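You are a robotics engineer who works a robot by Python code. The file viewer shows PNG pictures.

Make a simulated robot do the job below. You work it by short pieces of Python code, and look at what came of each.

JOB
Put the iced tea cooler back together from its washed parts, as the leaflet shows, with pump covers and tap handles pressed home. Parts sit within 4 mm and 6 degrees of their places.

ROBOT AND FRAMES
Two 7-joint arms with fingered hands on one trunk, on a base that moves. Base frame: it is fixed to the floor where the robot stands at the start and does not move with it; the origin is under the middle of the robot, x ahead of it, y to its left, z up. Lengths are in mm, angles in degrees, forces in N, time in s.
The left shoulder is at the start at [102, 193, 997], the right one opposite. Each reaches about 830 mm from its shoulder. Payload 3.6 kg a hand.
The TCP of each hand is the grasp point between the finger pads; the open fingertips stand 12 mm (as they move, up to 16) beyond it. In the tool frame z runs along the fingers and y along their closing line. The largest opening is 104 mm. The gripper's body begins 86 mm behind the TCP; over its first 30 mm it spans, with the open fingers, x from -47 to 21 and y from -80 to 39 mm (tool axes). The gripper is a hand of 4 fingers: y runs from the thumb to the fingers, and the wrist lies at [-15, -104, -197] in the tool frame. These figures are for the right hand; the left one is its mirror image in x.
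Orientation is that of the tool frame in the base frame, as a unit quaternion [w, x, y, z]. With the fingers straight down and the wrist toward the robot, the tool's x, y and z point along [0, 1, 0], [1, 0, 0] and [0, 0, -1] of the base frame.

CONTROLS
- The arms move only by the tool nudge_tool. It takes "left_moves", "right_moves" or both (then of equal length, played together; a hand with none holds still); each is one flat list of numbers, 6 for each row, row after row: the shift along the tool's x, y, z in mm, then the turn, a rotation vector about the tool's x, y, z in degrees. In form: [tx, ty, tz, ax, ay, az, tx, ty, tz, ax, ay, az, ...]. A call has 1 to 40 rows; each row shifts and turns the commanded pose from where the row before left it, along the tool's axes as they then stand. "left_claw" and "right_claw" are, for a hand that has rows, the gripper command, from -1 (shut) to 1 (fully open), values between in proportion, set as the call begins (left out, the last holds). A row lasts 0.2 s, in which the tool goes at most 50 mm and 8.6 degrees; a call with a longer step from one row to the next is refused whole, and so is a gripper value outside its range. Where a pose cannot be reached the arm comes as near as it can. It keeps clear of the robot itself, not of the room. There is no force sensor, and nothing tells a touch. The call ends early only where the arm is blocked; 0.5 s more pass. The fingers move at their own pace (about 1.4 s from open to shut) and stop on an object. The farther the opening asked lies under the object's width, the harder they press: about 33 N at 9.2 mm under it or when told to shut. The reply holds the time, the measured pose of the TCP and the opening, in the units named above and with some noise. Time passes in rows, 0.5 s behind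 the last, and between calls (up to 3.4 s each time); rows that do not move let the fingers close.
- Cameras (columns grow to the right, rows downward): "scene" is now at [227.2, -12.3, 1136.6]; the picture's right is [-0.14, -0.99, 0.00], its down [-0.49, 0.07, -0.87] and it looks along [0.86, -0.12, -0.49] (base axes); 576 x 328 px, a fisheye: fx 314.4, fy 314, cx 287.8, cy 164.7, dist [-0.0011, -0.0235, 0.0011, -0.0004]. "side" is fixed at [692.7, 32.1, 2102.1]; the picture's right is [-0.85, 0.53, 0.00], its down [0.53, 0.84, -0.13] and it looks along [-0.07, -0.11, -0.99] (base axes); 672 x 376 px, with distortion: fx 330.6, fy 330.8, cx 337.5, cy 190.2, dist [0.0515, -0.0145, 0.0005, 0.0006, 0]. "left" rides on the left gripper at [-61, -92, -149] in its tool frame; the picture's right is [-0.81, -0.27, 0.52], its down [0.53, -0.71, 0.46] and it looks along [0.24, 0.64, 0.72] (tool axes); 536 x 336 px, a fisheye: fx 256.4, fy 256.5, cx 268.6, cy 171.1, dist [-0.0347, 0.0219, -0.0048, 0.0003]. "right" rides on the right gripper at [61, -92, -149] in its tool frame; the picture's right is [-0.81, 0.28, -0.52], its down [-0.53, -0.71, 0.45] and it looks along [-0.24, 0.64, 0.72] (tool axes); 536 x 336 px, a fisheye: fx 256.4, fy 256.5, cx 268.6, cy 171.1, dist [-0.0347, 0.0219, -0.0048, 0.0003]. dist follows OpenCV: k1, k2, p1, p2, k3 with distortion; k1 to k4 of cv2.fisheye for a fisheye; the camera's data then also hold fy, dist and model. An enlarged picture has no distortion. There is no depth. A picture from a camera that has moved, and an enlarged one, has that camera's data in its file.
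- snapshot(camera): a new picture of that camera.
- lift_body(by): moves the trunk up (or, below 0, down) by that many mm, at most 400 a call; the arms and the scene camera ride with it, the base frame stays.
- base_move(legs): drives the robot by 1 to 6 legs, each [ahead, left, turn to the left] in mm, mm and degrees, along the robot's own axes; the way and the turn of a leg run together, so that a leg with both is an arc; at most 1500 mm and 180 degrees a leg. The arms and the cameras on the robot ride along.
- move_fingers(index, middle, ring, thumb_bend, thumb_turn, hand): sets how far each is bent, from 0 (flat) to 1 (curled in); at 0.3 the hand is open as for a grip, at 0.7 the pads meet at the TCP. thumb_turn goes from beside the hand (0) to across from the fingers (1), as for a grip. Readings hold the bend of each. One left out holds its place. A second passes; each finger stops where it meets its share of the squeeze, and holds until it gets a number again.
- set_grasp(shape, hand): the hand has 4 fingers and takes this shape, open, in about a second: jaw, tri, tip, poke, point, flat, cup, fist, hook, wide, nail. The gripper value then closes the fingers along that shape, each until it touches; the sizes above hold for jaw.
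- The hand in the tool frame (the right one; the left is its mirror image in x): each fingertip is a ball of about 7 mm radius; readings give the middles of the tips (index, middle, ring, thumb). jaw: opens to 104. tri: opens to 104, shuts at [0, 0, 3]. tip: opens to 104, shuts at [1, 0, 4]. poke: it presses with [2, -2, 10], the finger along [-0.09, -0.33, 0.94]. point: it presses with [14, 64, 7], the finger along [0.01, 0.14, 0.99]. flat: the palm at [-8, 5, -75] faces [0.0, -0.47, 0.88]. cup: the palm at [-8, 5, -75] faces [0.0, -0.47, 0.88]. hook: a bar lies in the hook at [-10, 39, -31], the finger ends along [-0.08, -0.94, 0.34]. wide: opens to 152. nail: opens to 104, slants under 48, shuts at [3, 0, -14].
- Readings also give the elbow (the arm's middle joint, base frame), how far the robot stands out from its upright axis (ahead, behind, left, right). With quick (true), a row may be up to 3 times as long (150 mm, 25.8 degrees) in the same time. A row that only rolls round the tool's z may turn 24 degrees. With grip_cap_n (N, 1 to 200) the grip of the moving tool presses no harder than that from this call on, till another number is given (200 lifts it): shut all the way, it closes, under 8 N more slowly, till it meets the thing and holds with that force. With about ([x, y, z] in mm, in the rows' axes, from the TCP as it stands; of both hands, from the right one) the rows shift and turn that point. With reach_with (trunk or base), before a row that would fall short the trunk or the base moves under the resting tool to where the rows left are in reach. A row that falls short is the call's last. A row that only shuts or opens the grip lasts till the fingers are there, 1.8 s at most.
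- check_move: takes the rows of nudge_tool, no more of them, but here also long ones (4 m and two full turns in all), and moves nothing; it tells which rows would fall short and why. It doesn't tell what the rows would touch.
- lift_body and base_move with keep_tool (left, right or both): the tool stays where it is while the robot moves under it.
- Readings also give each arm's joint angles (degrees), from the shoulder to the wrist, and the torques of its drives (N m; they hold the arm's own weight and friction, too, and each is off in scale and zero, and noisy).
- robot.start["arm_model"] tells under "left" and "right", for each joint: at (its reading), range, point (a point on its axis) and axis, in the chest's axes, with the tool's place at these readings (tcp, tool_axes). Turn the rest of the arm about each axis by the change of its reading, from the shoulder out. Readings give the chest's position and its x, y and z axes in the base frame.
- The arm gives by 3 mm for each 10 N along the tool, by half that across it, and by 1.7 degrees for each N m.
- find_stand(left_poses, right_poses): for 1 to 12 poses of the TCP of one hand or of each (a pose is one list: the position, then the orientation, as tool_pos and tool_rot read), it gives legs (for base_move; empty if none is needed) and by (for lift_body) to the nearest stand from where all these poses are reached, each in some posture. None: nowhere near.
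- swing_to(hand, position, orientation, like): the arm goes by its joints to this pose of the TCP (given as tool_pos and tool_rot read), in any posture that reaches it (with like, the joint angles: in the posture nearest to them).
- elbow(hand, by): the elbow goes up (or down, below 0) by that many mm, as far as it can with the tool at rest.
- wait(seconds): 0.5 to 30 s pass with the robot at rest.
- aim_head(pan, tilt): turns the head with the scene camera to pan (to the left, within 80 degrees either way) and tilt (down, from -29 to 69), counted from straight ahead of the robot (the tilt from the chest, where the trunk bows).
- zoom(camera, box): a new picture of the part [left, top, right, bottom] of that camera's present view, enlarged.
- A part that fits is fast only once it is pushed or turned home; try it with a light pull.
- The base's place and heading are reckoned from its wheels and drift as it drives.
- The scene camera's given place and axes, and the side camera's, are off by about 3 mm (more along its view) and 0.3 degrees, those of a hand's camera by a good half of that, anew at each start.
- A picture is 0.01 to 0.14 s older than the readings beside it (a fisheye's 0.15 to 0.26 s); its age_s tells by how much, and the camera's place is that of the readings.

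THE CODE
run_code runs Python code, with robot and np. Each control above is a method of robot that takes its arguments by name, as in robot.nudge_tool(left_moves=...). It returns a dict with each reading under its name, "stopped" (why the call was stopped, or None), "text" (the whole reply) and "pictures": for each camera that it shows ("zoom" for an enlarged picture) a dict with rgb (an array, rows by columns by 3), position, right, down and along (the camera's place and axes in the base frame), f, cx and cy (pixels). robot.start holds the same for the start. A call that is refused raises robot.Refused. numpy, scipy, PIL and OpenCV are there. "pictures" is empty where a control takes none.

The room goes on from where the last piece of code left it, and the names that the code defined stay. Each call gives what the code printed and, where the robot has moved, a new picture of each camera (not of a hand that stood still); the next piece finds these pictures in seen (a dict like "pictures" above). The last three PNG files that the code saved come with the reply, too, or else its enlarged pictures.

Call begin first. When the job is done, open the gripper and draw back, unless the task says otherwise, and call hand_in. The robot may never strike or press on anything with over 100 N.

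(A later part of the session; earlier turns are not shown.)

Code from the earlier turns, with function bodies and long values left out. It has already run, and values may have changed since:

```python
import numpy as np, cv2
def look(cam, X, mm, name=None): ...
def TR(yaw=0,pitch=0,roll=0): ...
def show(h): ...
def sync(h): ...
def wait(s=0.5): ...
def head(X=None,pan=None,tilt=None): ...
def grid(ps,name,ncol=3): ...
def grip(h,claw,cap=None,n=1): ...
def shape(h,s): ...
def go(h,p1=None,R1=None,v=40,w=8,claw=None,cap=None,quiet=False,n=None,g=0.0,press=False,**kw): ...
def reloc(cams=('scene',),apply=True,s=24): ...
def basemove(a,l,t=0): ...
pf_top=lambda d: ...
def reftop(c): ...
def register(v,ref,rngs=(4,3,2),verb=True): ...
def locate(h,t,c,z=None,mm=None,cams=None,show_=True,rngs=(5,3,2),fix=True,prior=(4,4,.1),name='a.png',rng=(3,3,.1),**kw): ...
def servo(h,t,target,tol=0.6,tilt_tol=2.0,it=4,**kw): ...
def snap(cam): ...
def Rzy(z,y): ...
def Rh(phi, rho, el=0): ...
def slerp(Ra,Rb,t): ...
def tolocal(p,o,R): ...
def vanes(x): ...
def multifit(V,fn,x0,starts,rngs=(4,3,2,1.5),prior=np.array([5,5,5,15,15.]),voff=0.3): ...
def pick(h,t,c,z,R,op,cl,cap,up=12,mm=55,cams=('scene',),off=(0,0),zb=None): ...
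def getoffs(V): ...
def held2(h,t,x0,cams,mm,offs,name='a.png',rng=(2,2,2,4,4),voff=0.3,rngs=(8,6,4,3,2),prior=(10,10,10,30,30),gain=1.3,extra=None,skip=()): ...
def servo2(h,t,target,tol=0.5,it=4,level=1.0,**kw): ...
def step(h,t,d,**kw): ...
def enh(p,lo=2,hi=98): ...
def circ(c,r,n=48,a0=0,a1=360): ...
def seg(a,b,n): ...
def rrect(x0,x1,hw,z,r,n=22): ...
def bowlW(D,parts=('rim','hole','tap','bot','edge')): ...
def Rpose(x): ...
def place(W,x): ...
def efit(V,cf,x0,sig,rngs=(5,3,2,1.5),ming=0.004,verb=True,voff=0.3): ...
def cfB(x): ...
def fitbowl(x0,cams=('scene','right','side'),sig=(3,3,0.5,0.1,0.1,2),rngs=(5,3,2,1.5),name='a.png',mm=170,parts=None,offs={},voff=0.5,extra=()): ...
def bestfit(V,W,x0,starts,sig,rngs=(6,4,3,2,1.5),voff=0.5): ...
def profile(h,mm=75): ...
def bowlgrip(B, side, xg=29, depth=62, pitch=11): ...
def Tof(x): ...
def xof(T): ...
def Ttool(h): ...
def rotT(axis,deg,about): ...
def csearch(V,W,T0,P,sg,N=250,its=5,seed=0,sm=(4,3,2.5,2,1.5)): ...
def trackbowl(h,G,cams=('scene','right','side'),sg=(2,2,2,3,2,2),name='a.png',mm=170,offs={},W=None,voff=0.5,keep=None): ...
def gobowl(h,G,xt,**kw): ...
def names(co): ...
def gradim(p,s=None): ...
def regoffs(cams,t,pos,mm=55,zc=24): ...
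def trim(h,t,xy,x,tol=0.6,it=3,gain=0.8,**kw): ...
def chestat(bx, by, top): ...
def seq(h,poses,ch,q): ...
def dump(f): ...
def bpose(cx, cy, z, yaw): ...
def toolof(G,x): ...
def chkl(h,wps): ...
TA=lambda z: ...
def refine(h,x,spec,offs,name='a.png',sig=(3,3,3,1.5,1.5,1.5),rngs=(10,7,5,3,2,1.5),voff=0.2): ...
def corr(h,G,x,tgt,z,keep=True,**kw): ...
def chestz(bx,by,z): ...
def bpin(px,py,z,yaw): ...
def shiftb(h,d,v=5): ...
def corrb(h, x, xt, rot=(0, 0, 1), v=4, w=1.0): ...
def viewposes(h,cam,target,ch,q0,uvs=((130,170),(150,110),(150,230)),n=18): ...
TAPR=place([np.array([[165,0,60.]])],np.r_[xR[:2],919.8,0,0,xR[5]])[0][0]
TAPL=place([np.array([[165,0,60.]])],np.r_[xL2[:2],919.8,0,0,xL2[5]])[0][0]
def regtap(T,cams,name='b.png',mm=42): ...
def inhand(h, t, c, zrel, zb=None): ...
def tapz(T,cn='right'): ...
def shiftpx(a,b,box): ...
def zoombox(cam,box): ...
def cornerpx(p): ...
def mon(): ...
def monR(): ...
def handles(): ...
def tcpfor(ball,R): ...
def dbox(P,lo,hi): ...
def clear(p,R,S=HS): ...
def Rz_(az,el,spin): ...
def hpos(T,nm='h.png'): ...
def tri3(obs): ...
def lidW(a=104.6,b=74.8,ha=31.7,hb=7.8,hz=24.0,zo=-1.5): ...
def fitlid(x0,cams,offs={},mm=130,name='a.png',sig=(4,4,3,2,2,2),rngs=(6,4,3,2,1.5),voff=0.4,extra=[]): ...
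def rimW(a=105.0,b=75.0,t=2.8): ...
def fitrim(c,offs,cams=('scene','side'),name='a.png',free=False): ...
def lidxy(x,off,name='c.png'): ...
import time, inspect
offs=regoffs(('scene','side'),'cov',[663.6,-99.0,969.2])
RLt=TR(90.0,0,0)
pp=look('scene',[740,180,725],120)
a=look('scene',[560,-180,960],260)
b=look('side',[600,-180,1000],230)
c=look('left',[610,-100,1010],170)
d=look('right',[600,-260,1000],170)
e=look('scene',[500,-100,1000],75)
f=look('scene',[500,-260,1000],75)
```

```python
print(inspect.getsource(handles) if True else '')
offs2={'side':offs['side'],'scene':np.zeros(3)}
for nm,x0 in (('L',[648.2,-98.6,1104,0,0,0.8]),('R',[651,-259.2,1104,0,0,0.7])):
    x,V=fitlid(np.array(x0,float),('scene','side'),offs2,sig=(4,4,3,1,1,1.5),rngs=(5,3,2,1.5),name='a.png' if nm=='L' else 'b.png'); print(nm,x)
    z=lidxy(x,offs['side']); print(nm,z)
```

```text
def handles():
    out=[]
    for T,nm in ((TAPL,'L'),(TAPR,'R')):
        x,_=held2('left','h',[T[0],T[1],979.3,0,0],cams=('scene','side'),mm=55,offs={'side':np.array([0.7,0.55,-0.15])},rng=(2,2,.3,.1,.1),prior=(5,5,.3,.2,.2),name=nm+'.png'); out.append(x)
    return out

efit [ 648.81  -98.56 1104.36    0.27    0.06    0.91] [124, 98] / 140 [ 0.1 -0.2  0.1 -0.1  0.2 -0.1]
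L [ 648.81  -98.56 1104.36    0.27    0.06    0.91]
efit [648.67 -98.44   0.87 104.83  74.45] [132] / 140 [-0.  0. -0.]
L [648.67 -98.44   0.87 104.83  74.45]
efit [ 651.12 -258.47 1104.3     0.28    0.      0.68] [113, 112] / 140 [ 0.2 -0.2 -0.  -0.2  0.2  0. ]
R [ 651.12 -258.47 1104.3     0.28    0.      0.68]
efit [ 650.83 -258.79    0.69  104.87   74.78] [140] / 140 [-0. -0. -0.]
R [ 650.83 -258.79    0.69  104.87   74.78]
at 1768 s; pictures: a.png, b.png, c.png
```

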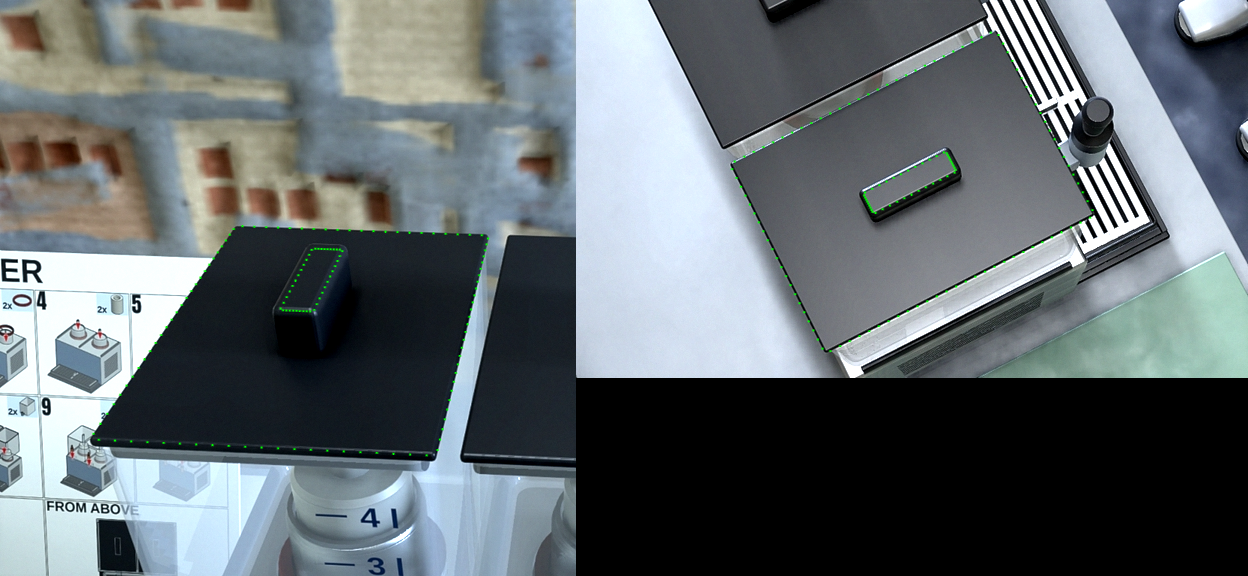

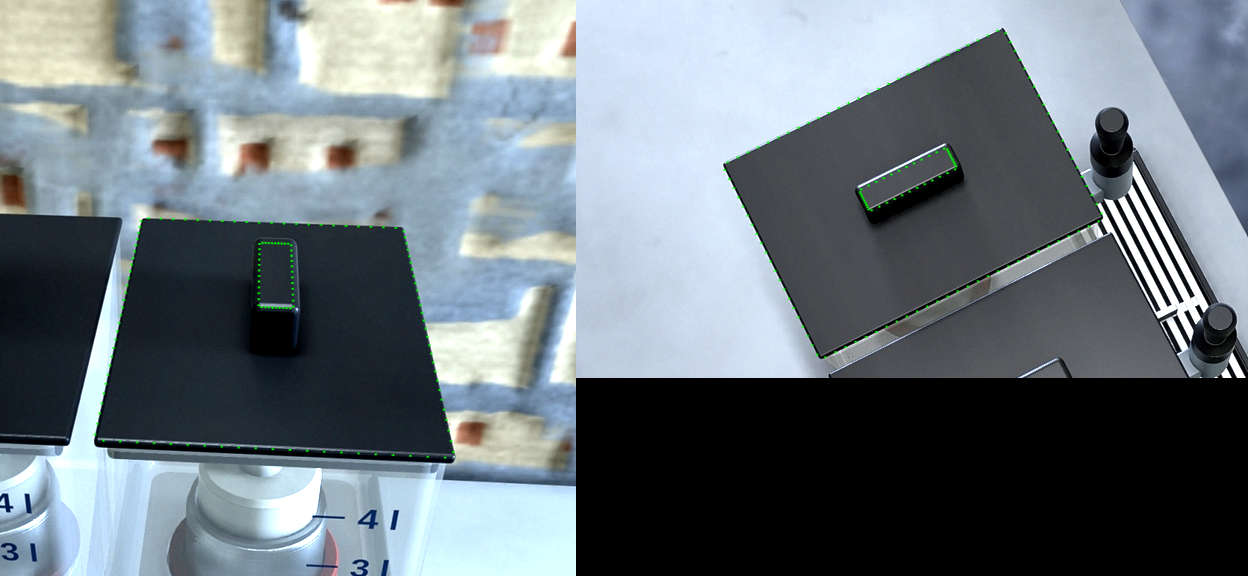

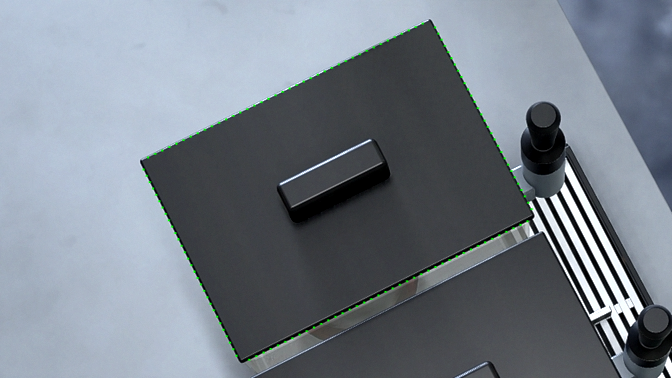

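```python
print(TAPL,TAPR)
try: print(handles())
except Exception as e: print('err',e)
a=look('scene',[480,-180,745],170)
grid([enh(a,1,99)],'c.png')
wait(2.0)
show('left'); show('right')
```

```text
[ 497.14 -103.4   979.8 ] [ 500.18 -262.88  979.8 ]
fit [498.19 -99.34 979.53   0.07  -0.04] ['scene 113/231', 'side 130/224'] [ 0.  -0.1 -0.  -0.1  0.6 -0.1]
fit [ 501.86 -259.81  979.45   -0.05    0.04] ['scene 102/220', 'side 124/228'] [-0.  -0.   0.   0.1  0.5 -0.1]
[array([498.19, -99.34, 979.53,   0.07,  -0.04]), array([ 501.86, -259.81,  979.45,   -0.05,    0.04])]
left p [ 483.9  205.7 1050.7] ypr [-48.12 -28.27  -0.04] w 96.7 elb [ 107.  254. 1237.] q [93, 97, -85, 82, 163, -60, -91]
right p [ 521.5 -578.5 1099.8] ypr [25.49 -0.38  0.26] w 97.6 elb [ 171. -751. 1235.] q [108, 83, -74, 112, 92, -64, 4]
at 1777 s; pictures: scene, side, L.png, R.png, c.png
```

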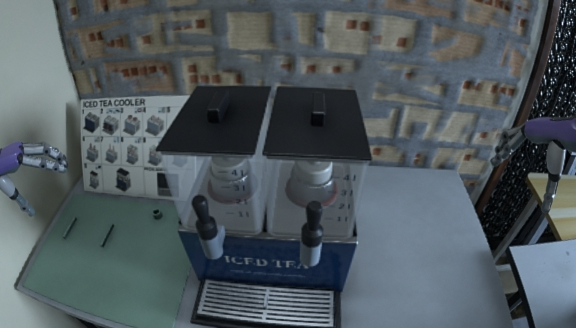

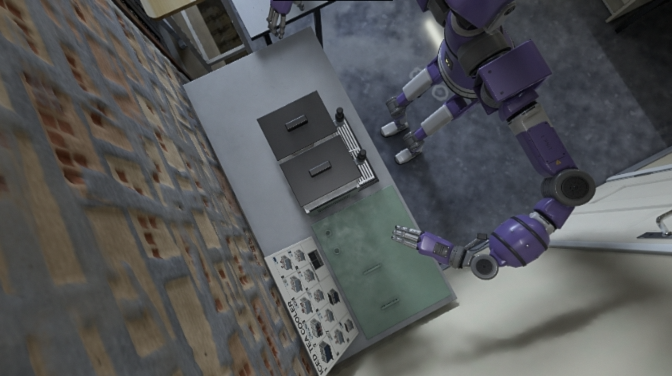

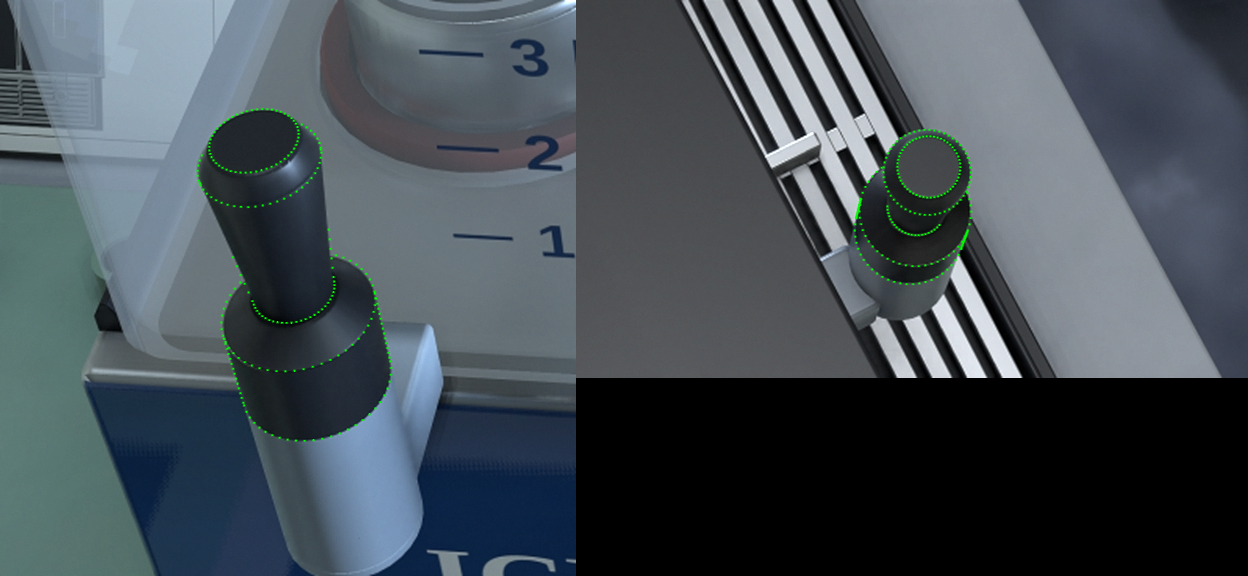

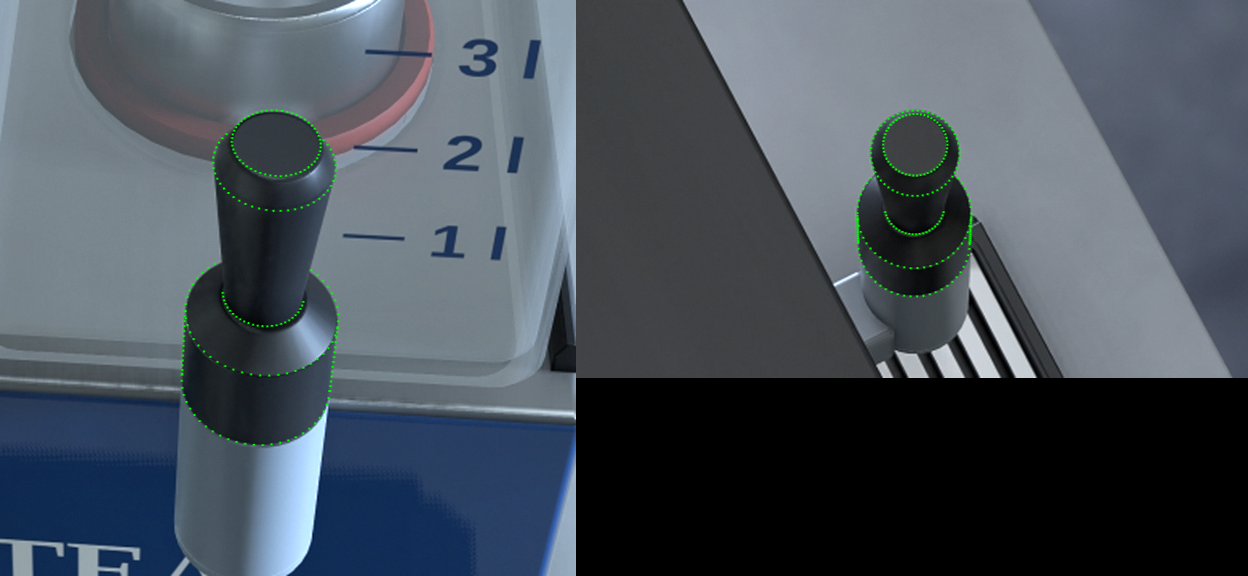

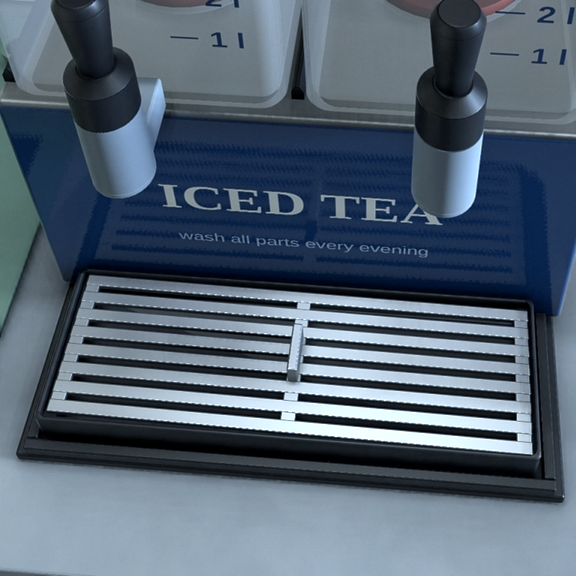

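Request:
hand_in()

```text
Handed in.
```

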